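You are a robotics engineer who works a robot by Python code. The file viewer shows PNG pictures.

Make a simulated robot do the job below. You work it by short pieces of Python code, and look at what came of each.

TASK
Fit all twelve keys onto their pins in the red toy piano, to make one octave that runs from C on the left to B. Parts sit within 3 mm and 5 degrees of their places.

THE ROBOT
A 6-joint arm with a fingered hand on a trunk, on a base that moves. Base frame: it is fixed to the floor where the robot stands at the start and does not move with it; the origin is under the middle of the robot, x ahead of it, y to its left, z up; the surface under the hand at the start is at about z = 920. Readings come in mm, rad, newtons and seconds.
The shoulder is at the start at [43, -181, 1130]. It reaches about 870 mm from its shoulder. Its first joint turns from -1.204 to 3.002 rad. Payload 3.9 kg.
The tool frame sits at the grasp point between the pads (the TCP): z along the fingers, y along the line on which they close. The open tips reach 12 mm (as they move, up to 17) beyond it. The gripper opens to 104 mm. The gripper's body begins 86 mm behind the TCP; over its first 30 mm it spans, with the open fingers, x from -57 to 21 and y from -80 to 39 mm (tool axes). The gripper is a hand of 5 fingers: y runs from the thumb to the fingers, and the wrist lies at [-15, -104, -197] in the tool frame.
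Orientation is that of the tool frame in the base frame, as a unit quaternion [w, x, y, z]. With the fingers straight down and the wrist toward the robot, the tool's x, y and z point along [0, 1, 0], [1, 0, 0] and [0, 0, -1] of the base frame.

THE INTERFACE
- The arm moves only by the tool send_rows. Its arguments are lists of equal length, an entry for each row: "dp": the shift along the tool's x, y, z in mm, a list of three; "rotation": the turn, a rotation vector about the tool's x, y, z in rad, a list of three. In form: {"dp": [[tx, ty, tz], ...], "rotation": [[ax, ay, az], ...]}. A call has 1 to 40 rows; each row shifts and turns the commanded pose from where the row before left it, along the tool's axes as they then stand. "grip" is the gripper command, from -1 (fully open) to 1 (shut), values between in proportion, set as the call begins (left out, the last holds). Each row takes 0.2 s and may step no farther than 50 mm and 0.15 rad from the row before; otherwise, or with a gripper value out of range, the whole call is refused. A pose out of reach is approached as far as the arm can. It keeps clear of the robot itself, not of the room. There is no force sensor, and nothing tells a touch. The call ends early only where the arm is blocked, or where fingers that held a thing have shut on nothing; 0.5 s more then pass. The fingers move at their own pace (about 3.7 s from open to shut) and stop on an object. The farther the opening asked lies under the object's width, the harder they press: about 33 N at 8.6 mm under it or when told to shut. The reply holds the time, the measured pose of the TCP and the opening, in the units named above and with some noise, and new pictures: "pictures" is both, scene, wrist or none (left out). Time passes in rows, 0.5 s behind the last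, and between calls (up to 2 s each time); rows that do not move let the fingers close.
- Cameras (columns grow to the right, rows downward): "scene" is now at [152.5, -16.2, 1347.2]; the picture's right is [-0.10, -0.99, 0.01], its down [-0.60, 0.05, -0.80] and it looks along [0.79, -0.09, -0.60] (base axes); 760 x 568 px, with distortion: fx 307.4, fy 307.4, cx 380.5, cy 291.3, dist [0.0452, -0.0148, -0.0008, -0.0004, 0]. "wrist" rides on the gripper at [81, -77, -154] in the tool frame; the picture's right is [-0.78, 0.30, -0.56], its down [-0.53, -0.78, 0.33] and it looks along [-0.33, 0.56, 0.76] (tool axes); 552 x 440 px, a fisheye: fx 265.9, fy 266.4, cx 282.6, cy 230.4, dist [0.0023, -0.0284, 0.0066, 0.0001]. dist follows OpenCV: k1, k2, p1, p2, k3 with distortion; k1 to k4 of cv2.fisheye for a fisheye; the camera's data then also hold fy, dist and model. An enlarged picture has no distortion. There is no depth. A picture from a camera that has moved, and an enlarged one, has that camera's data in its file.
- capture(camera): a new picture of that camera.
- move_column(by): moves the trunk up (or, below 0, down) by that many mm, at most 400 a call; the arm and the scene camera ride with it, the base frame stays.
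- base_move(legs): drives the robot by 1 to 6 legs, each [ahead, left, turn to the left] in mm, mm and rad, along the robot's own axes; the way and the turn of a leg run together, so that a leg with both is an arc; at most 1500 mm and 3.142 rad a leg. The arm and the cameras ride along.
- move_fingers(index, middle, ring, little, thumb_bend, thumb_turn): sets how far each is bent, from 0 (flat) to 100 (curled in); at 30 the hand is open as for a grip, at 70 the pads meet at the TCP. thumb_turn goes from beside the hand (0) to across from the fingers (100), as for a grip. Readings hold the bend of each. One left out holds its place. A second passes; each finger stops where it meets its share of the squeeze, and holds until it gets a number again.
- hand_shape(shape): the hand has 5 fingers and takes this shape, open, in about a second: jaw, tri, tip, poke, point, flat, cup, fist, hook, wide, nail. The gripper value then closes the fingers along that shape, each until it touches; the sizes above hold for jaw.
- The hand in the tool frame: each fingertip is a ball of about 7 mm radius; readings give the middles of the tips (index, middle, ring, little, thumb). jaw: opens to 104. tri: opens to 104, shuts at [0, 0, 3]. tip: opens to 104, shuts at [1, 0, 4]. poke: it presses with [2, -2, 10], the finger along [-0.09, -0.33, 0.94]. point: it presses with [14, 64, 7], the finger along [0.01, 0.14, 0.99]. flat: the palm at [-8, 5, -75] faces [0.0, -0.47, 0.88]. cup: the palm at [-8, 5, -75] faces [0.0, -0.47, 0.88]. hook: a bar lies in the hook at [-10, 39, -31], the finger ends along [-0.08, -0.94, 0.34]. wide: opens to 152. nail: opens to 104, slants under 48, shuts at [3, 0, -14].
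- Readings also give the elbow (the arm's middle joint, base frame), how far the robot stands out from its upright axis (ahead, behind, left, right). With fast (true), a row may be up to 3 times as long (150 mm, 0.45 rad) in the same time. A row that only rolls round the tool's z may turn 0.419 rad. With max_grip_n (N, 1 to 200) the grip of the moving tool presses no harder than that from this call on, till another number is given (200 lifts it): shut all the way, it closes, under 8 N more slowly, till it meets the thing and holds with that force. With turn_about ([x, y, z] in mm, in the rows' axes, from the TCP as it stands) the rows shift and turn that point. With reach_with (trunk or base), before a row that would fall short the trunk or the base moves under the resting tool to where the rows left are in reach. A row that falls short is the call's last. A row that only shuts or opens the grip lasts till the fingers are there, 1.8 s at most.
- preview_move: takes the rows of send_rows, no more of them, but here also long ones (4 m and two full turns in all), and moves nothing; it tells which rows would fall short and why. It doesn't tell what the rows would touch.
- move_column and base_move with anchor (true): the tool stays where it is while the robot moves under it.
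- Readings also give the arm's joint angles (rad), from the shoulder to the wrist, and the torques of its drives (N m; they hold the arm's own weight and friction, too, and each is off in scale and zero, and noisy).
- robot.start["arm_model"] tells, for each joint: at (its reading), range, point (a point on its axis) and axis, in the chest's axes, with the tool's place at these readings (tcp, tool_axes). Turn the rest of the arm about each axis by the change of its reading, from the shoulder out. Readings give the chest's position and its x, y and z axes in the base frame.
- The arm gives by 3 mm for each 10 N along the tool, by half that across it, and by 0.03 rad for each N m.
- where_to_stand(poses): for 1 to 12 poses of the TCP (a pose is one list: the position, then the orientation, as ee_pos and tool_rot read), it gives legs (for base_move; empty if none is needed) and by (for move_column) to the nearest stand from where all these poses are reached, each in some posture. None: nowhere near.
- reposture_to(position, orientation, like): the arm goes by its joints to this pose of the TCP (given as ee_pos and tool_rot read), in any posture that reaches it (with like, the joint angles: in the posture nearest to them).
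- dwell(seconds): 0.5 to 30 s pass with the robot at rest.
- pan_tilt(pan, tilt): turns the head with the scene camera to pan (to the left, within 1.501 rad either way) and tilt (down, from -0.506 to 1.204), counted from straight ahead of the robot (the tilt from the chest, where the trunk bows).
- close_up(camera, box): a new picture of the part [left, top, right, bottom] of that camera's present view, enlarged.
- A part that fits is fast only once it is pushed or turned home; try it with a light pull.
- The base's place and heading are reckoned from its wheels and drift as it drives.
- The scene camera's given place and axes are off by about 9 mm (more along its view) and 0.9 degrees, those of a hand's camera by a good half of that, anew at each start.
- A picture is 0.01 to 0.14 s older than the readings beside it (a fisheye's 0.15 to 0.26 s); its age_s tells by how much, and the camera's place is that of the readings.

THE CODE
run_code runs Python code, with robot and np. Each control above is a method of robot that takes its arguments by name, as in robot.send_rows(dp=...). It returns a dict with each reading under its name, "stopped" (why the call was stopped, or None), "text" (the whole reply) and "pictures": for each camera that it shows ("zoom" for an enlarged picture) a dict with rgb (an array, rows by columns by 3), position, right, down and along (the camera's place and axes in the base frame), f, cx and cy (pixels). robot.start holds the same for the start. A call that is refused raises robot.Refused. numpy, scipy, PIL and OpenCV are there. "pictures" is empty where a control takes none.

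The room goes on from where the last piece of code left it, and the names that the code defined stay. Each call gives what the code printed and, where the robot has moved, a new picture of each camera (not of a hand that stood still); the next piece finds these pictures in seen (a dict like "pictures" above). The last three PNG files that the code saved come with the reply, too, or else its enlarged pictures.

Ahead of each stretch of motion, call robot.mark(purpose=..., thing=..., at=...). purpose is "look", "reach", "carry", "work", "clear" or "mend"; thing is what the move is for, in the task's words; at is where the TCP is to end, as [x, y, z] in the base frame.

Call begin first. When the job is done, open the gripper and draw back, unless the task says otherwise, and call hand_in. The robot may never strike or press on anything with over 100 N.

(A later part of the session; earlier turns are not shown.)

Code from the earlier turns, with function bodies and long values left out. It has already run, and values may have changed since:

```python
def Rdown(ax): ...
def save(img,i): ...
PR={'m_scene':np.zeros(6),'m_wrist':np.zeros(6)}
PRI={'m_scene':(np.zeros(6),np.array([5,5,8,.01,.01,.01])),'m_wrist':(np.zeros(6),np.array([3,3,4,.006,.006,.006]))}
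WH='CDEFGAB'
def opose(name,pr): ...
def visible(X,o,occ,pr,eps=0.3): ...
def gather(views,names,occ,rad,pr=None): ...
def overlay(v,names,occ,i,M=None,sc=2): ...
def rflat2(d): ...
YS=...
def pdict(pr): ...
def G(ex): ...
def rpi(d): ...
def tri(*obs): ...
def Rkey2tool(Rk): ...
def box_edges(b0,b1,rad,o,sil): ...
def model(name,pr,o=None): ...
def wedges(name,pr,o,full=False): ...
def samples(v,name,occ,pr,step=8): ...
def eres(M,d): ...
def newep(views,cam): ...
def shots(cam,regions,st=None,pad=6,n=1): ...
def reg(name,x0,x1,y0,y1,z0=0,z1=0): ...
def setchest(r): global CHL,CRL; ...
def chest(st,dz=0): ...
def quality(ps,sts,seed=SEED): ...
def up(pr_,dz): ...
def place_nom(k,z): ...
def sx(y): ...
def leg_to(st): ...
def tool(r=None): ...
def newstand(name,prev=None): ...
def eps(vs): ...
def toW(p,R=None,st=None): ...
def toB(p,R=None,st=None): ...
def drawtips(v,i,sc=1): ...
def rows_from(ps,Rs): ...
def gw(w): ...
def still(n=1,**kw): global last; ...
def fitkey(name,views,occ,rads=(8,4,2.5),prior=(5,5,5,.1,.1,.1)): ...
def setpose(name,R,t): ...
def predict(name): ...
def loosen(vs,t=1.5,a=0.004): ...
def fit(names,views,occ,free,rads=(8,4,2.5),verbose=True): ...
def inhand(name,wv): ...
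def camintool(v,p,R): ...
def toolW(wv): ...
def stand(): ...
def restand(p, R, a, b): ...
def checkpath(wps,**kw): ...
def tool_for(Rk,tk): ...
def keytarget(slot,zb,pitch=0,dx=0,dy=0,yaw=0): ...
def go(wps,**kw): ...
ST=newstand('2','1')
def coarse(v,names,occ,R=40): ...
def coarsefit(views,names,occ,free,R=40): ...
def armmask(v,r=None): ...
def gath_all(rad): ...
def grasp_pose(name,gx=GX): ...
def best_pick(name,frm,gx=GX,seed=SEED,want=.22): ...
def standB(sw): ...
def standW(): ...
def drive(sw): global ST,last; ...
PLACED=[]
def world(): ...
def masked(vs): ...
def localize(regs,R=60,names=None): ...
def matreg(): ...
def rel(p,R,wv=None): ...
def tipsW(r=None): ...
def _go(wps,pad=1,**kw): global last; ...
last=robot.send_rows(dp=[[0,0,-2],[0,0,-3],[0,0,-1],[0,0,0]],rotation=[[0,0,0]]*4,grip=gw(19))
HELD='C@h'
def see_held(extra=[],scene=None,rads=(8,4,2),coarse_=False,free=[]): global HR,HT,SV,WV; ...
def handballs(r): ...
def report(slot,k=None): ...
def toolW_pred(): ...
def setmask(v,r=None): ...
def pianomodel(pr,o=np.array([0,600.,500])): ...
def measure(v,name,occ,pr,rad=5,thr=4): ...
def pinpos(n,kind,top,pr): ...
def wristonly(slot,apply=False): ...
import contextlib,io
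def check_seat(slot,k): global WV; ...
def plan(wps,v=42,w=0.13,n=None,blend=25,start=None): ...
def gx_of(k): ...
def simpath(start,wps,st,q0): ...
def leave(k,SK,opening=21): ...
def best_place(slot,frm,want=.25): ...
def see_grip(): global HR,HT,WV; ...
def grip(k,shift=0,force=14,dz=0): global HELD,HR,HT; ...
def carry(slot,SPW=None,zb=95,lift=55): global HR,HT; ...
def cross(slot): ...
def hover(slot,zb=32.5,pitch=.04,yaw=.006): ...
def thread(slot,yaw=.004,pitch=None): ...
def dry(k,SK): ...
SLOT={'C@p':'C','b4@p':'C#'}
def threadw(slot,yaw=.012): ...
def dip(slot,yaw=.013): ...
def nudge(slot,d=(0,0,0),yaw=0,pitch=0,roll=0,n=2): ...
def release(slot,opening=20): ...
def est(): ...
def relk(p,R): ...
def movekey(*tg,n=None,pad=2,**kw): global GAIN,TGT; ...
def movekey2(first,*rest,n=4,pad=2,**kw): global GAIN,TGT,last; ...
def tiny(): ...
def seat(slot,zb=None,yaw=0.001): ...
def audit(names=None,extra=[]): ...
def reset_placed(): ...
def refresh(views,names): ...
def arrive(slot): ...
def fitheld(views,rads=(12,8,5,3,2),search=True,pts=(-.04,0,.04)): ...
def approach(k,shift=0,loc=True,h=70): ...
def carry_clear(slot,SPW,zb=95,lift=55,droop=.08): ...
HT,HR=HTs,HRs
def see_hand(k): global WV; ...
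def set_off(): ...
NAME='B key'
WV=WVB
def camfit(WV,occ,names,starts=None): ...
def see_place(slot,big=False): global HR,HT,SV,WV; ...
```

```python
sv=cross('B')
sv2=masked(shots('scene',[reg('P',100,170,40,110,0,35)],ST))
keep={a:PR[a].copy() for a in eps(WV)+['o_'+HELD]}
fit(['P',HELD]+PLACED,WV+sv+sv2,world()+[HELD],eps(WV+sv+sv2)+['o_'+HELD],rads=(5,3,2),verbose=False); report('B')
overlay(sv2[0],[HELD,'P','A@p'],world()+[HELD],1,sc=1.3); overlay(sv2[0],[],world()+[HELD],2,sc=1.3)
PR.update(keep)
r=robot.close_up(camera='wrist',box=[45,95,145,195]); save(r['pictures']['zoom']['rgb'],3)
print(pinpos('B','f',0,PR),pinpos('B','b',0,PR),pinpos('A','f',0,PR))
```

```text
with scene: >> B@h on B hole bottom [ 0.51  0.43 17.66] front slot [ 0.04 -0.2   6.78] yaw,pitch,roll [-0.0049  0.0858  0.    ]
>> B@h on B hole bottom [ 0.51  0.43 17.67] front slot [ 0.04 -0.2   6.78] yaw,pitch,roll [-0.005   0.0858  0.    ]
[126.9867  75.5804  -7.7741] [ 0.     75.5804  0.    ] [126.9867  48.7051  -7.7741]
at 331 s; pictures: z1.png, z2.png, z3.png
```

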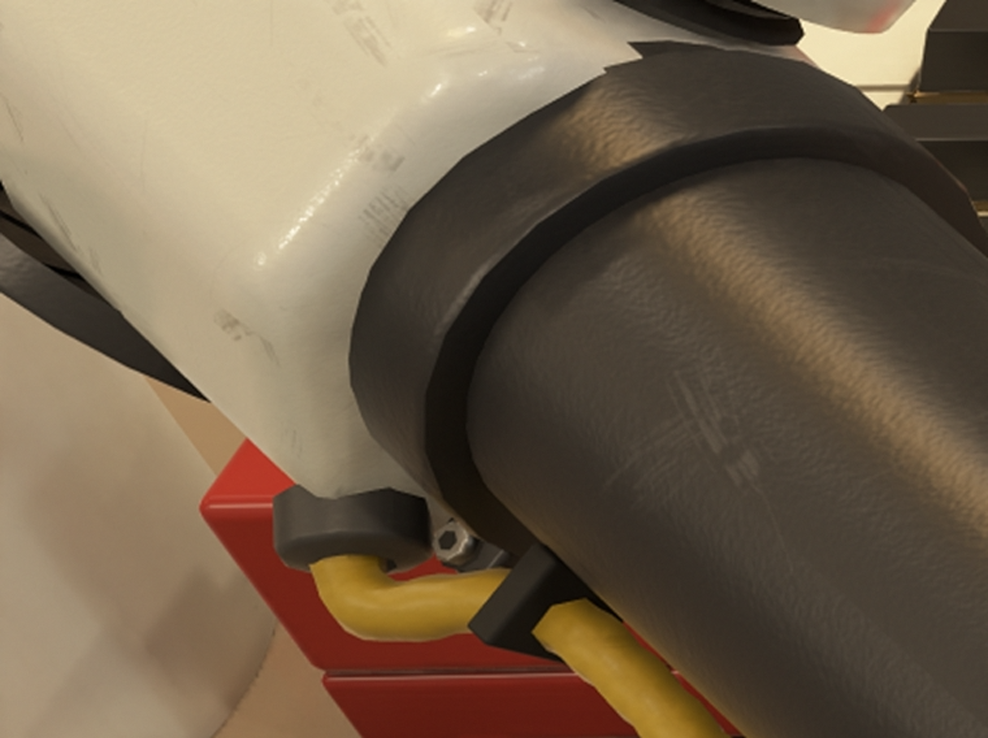

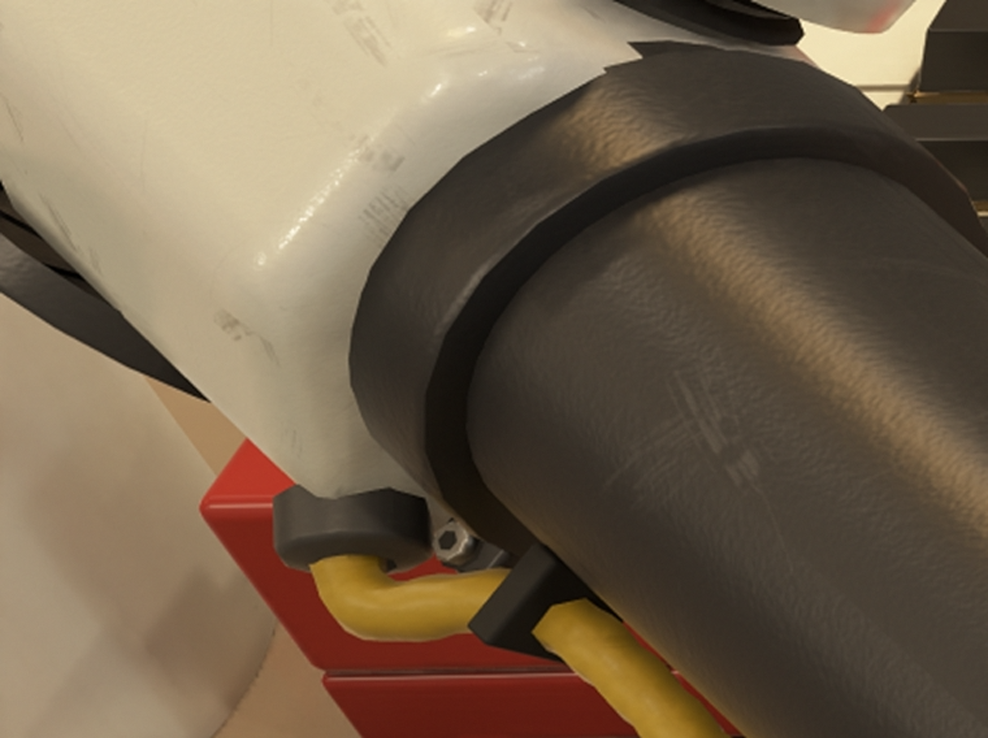

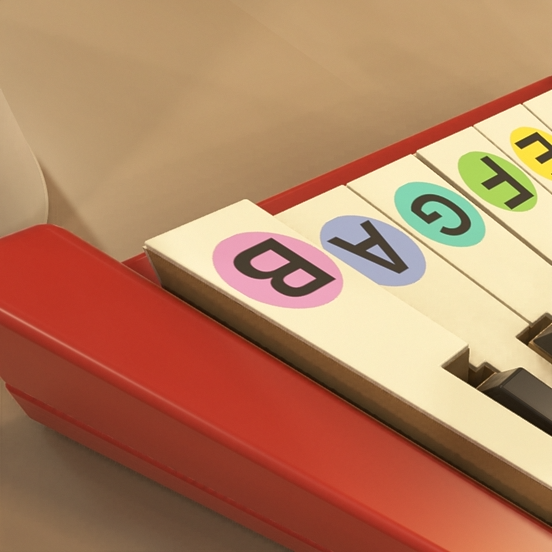

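```python
hb,fb,e=nudge('B',(-.9,-.1,-2.5),yaw=.003,pitch=.012); overlay(WV[0],[HELD,'P'],world()+[HELD],1,sc=1); overlay(WV[1],[HELD,'P'],world()+[HELD],2,sc=1)
```

```text
t 331.4 stop None pos [715.8 363.8 986.2] err [ 1.33  0.66 -1.47] [-0.0035  0.0009  0.0063] w 6.7 q [0.997, -0.103, 0.0, 0.763, -0.642, -1.358, 0.846] tq [15.13, -0.29, -0.33, 6.09, -1.3, 0.56, -0.03]
   [-0.318   1.2679  0.0118 -0.0014  0.0015 -0.0005] 3532 0.2 2589.0
   [-0.318   1.2678  0.0118 -0.0014  0.0015 -0.0005] 3532 0.2 2588.0
   [-0.318   1.2678  0.0118 -0.0014  0.0015 -0.0005] 3532 0.2 2588.0
   [-0.3174  1.2703  0.0126 -0.0014  0.0015 -0.0005] 3532 0.2 2588.0
   [-0.318   1.2679  0.0118 -0.0014  0.0015 -0.0005] 3532 0.2 2588.0
   [-0.318   1.2678  0.0118 -0.0014  0.0015 -0.0005] 3532 0.2 2588.0
   [-0.318   1.2679  0.0118 -0.0014  0.0015 -0.0005] 3532 0.2 2588.0
   [-0.318   1.2678  0.0118 -0.0014  0.0015 -0.0005] 3532 0.2 2588.0
piano n3594 med 0.20 in 0.97; key n615 med 0.16 in 0.97; [-0.3197  1.2755  0.0128 -0.0015  0.0015 -0.0004]
in hand: hole [40.6076  0.5623 -3.9008] rot [ 0.0452 -0.0006 -0.009 ] top at tcp [ 0.    0.93 -3.92]
[[7.2, 9.7, 4.6], [-9.0, 10.1, 3.4]] [-1.1, -12.7, 3.1]
>> B@h on B hole bottom [-0.47 -0.24 13.55] front slot [-1.18  0.79  0.16] yaw,pitch,roll [0.0081 0.1057 0.0032]
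at 331 s; pictures: scene, wrist, z1.png, z2.png
```

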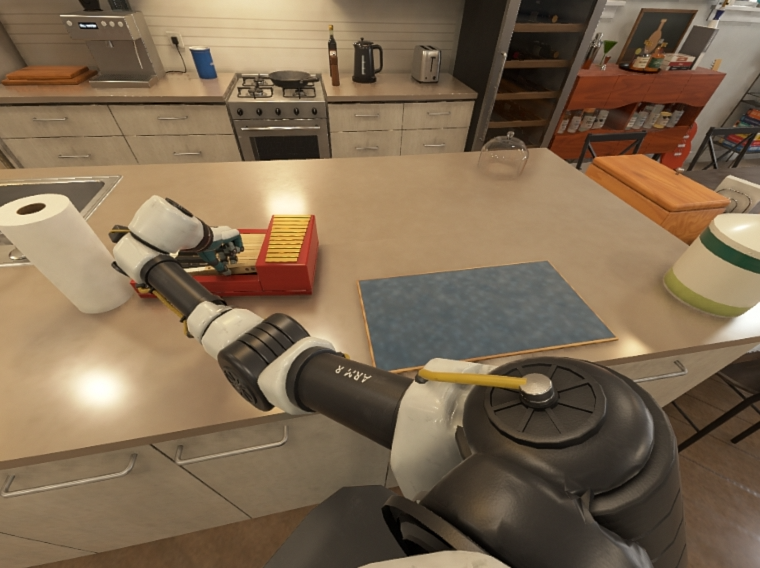

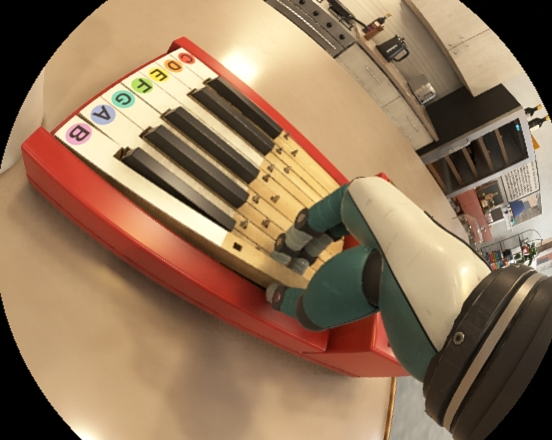

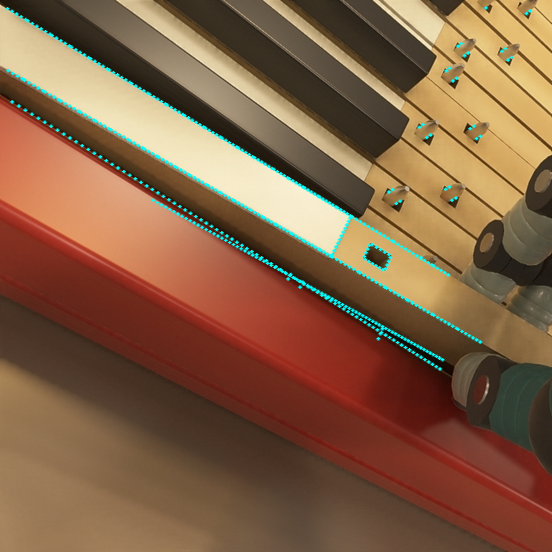

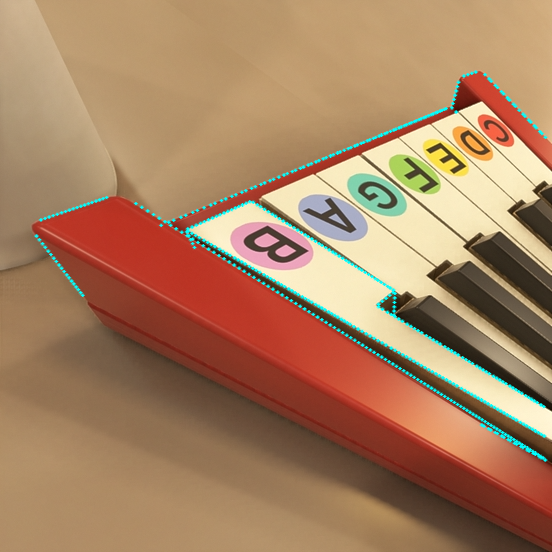

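```python
p=tool()[0]; robot.mark(purpose='clear',thing=NAME,at=[p[0],p[1],1055.])
still(2,grip=gw(20))
k='B@p'; setpose(k,*keytarget('B',0,dx=-.6))
WV=masked(shots('wrist',[reg(k,-40,50,-35,45),reg(k,40,155,-20,25),reg('P',-30,30,-85,70,20,30),reg('P',90,160,-100,60,18,30),reg('P',-150,0,55,105,0,30)],ST)); loosen(WV,2,.003)
camfit(WV,world()+[k],['P']+PLACED,starts=[np.array([-1,1,0,0,0,0.]),np.zeros(6)])
PRI['o_'+k]=(PR['o_'+k].copy(),np.array([3,3,10,.1,.1,.05])); fit([k],WV,world()+[k],['o_'+k],rads=(8,5,3,2)); report('B',k)
overlay(WV[0],[k],world()+[k],1,sc=1); overlay(WV[1],[],world()+[k],2,sc=1)
```

```text
t 333.0 None [714.8, 363.3, 986.8] w 21.8 [[7.9, 17.7, 4.1], [-9.3, 17.2, 4.3], [-25.4, -8.2, -56.7], [-35.6, -9.4, -62.1], [-0.6, -19.2, 3.1]] [62.0, 62.0, 95.0, 96.0, 61.0, 100.0]
   [-1.378   1.0456 -0.1236 -0.0017 -0.0008  0.0001] 3118 0.2 2301.0
   [-1.3776  1.046  -0.1235 -0.0017 -0.0008  0.0001] 3118 0.2 2301.0
w197:B@p 138/0.25/1.00; w197:B@p 107/0.17/0.99; w197:B@p 100/0.31/1.00; w197:B@p 57/0.11/1.00; w197:B@p 77/0.22/1.00;
  o_B@p [710.0509 408.0806 973.9593   1.3762   0.0023   0.0258] sd [0.2469 0.2017 0.5089 0.0026 0.0047 0.0051]
>> B@p on B hole bottom [-1.    0.63  0.49] front slot [-1.    0.39  0.25] yaw,pitch,roll [-0.0019  0.0019  0.0255]
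at 333 s; pictures: scene, wrist, z1.png, z2.png
```

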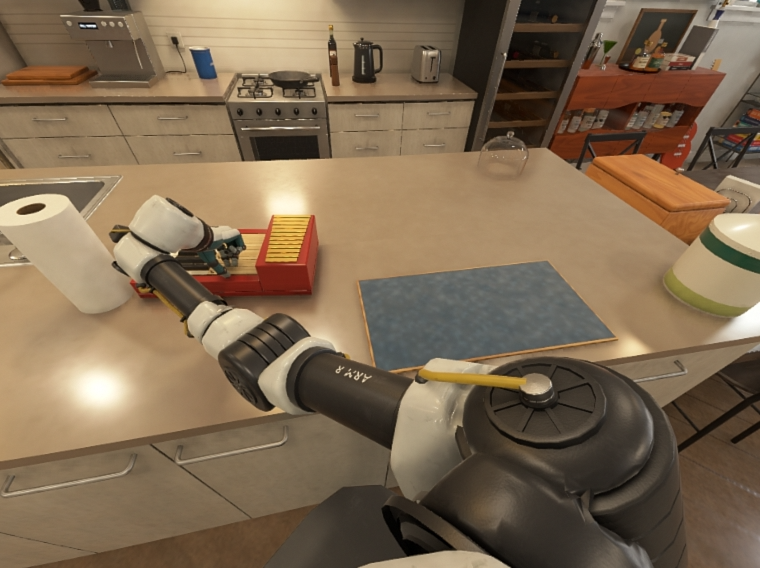

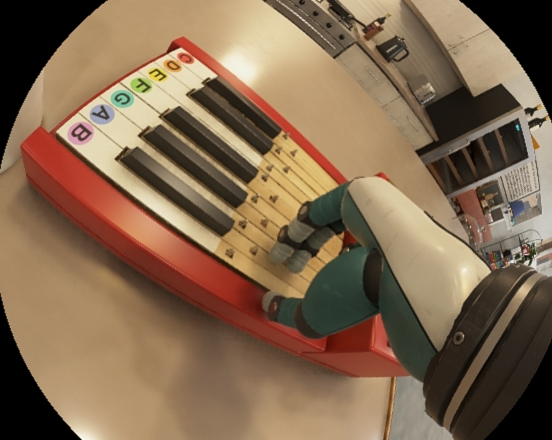

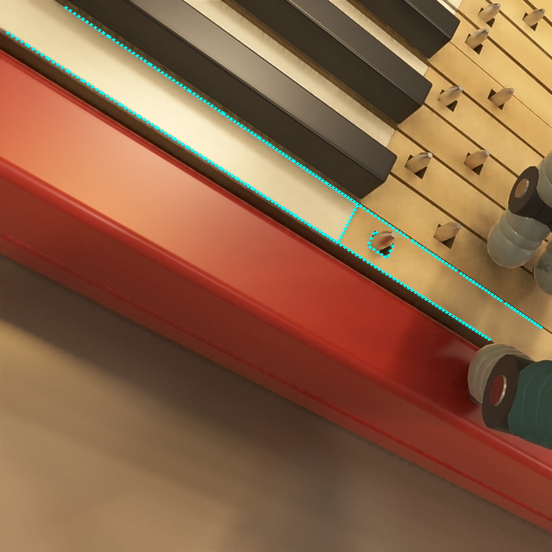

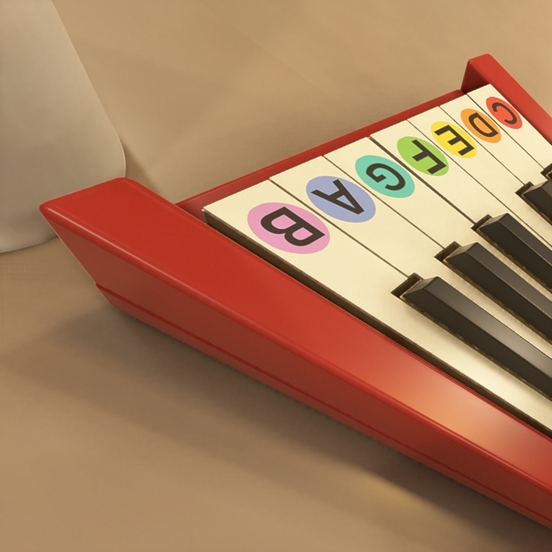

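```python
PLACED.append('B@p'); SLOT['B@p']='B'; WVfin=WV
p,R=tool(); yw=np.arctan2(R[1,0],R[0,0])
for tgt,dy in (([680,130,1130],-.25),([660,130,1110],-.3),([700,130,1120],-.3),([700,100,1100],-.35)):
    wps=[(np.r_[p[:2],1075],Rdown(yw)),(toB(np.array(tgt,float)),Rdown(yw+dy))]; print(tgt,end=' '); rows=checkpath(wps)
```

```text
[680, 130, 1130] rows 11 max err 0.0 min margin 0.03 max step 0.14 min elbow z 1097 | every row is in reach fingertips at the last pose, as now bent (base frame): [[707.0, 122.0, 1126.0], [699.0, 107.0, 1126.0], [670.0, 104.0, 1186.0], [664.0, 94.0, 1192.0], [671.0, 131.0, 1127.0]]
[660, 130, 1110] rows 11 max err 0.0 min margin 0.00 max step 0.15 min elbow z 1077 | every row is in reach fingertips at the last pose, as now bent (base frame): [[687.0, 122.0, 1106.0], [679.0, 107.0, 1106.0], [649.0, 105.0, 1166.0], [643.0, 96.0, 1172.0], [651.0, 132.0, 1107.0]]
[700, 130, 1120] rows 11 max err 0.0 min margin 0.10 max step 0.12 min elbow z 1104 | every row is in reach fingertips at the last pose, as now bent (base frame): [[727.0, 121.0, 1116.0], [719.0, 106.0, 1116.0], [689.0, 105.0, 1176.0], [683.0, 95.0, 1182.0], [691.0, 132.0, 1117.0]]
[700, 100, 1100] rows 12 max err 0.0 min margin 0.11 max step 0.11 min elbow z 1092 | every row is in reach fingertips at the last pose, as now bent (base frame): [[726.0, 91.0, 1096.0], [718.0, 76.0, 1096.0], [688.0, 76.0, 1156.0], [681.0, 67.0, 1162.0], [692.0, 103.0, 1097.0]]
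at 333 s; pictures: scene, wrist
```

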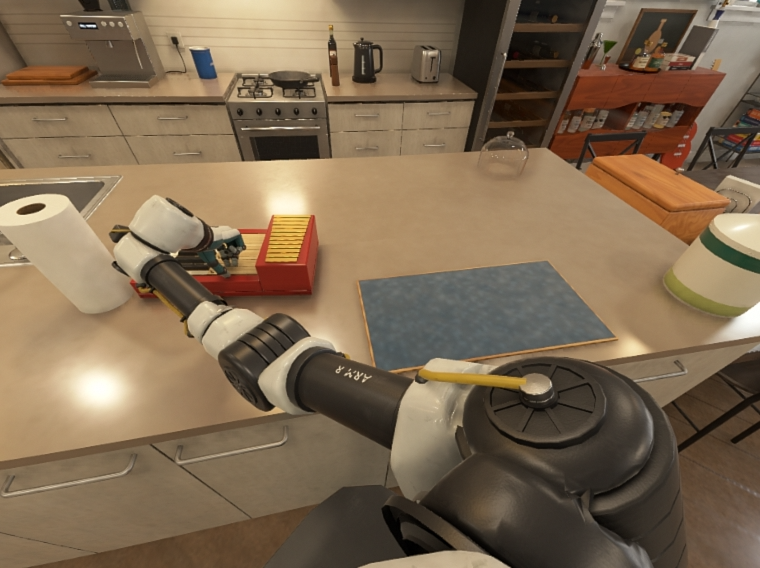

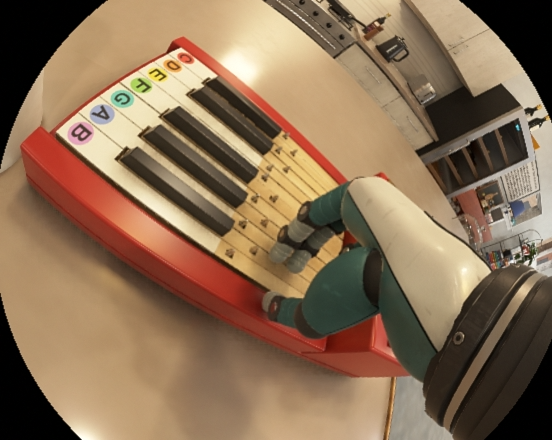

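```python
end=toB(np.array([700,90,1105.]))
robot.mark(purpose='clear',thing='toy piano',at=end.tolist())
go([(np.r_[p[:2],1075],Rdown(yw))],n=4,pad=2)
WVtop=masked(shots('wrist',[reg('P',-30,40,-85,85,20,30),reg('P',80,160,-90,90,18,30),reg('P',-30,160,0,100,0,30),reg('P',-200,-20,-20,105,0,60)],ST)); loosen(WVtop,2,.003)
top=robot.capture(camera='wrist')['pictures']['wrist']['rgb']
go([(end,Rdown(yw-.35))],pad=1,grip=-1)
save(top,3)
camfit(WVtop,world(),['P']+PLACED,starts=[np.array([-1,1,0,0,0,0.]),np.zeros(6)])
SVa=audit(extra=WVtop)
overlay(SVa[0],[],world(),1,sc=1); overlay(SVa[1],[],world(),2,sc=1)
```

```text
t 334.3 stop None pos [ 715.4  363.8 1074.1] err [ 0.6  0.5 -0.9] [-0.0031 -0.0025 -0.0024] w 21.1 q [1.082, -0.08, 0.0, 0.93, -0.515, -1.536, 0.749] tq [14.9, 0.23, -0.63, 6.15, -1.3, 0.77, -0.02]
t 336.7 stop None pos [ 707.6   82.7 1104.9] err [-0.45 -0.25 -0.1 ] [0.007  0.0039 0.0037] w 97.0 q [0.803, 0.457, 0.0, 1.522, -0.175, -1.925, 0.787] tq [11.32, 5.38, -0.55, 5.28, -1.09, 0.57, -0.02]
   [-1.4003  0.4273 -1.0732 -0.0016 -0.0042 -0.0006] 4434 0.22 3109.0
   [-1.3997  0.4276 -1.0735 -0.0016 -0.0042 -0.0006] 4435 0.22 3109.0
>> C@p on C hole bottom [-0.61  0.18  0.05] front slot [-0.61 -0.39  0.03] yaw,pitch,roll [-0.0044  0.0002  0.007 ]
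>> b4@p on C# hole bottom [-0.35 -0.39  0.31] front slot [-0.35 -0.69  0.25] yaw,pitch,roll [-0.003   0.0006  0.0019]
>> D@p on D hole bottom [-0.87 -0.36  0.21] front slot [-0.87 -0.22  0.13] yaw,pitch,roll [0.0011 0.0007 0.0058]
>> b3@p on D# hole bottom [-0.03 -0.38  0.19] front slot [-0.03 -0.7   0.19] yaw,pitch,roll [-0.0032 -0.      0.0017]
>> E@p on E hole bottom [-0.7  -0.56  0.01] front slot [-0.7  -0.6  -0.24] yaw,pitch,roll [-0.0004  0.0019  0.0031]
>> F@p on F hole bottom [-0.86  0.46  0.25] front slot [-0.86  0.03  0.2 ] yaw,pitch,roll [-0.0033  0.0004  0.0126]
>> b2@p on F# hole bottom [ 0.43 -0.84  0.39] front slot [ 0.43 -1.09  0.51] yaw,pitch,roll [-0.0025 -0.0012 -0.0175]
>> G@p on G hole bottom [-0.92  0.33  0.26] front slot [-0.92  0.51  0.19] yaw,pitch,roll [0.0014 0.0005 0.0143]
>> b1@p on G# hole bottom [-0.33  0.27  0.07] front slot [-0.33 -0.42 -0.34] yaw,pitch,roll [-0.0068  0.004   0.0172]
>> A@p on A hole bottom [-0.7   0.51  0.23] front slot [-0.7   0.3   0.16] yaw,pitch,roll [-0.0017  0.0005  0.0159]
>> b5@p on A# hole bottom [-0.57  0.56  0.23] front slot [-0.57  0.33  0.1 ] yaw,pitch,roll [-0.0023  0.0013  0.0203]
>> B@p on B hole bottom [-0.99  0.12  0.11] front slot [-0.99 -0.08  0.03] yaw,pitch,roll [-0.0016  0.0006  0.0105]
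at 339 s; pictures: scene, wrist, z3.png, z1.png, z2.png
```

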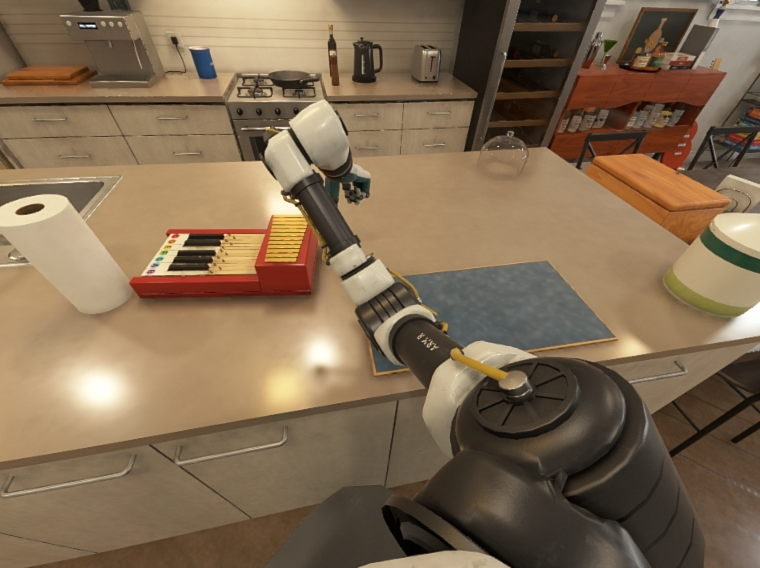

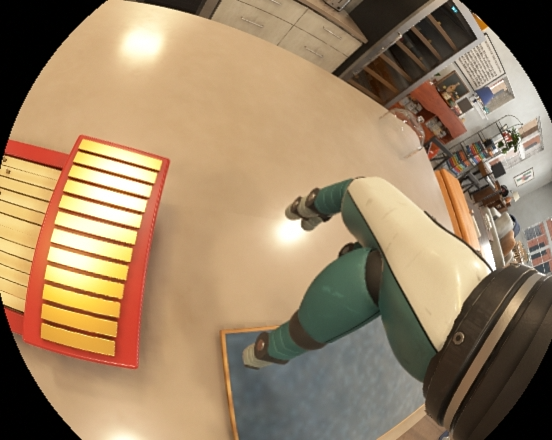

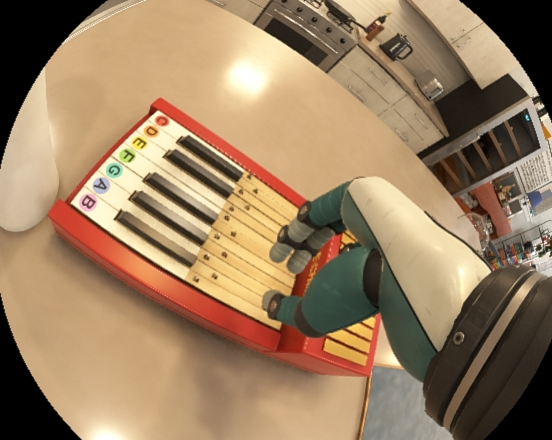

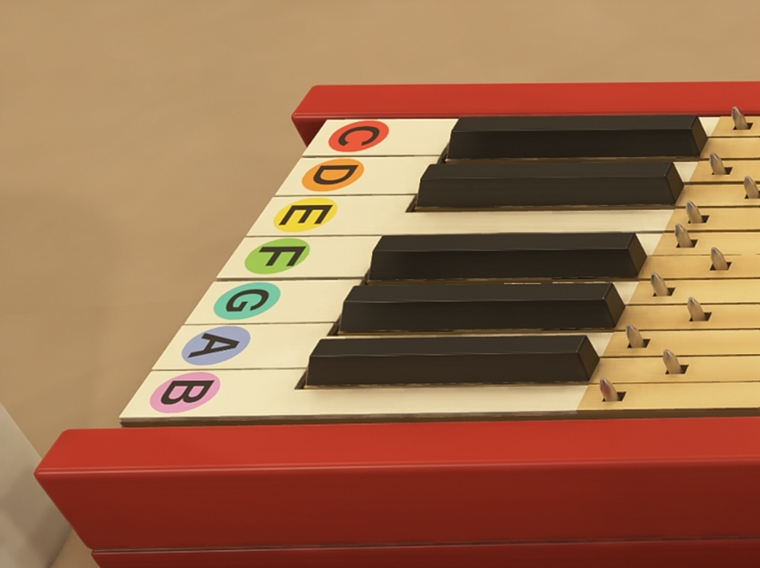

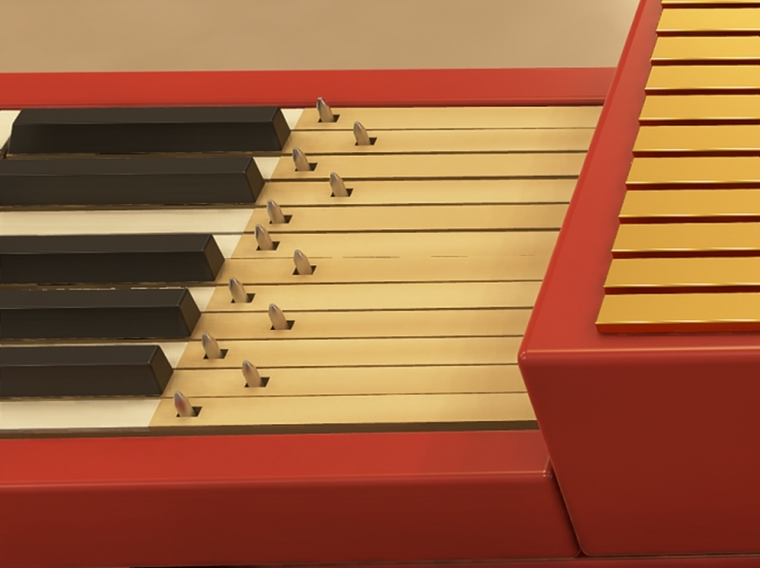

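Request:
hand_in()

```text
Handed in.
```

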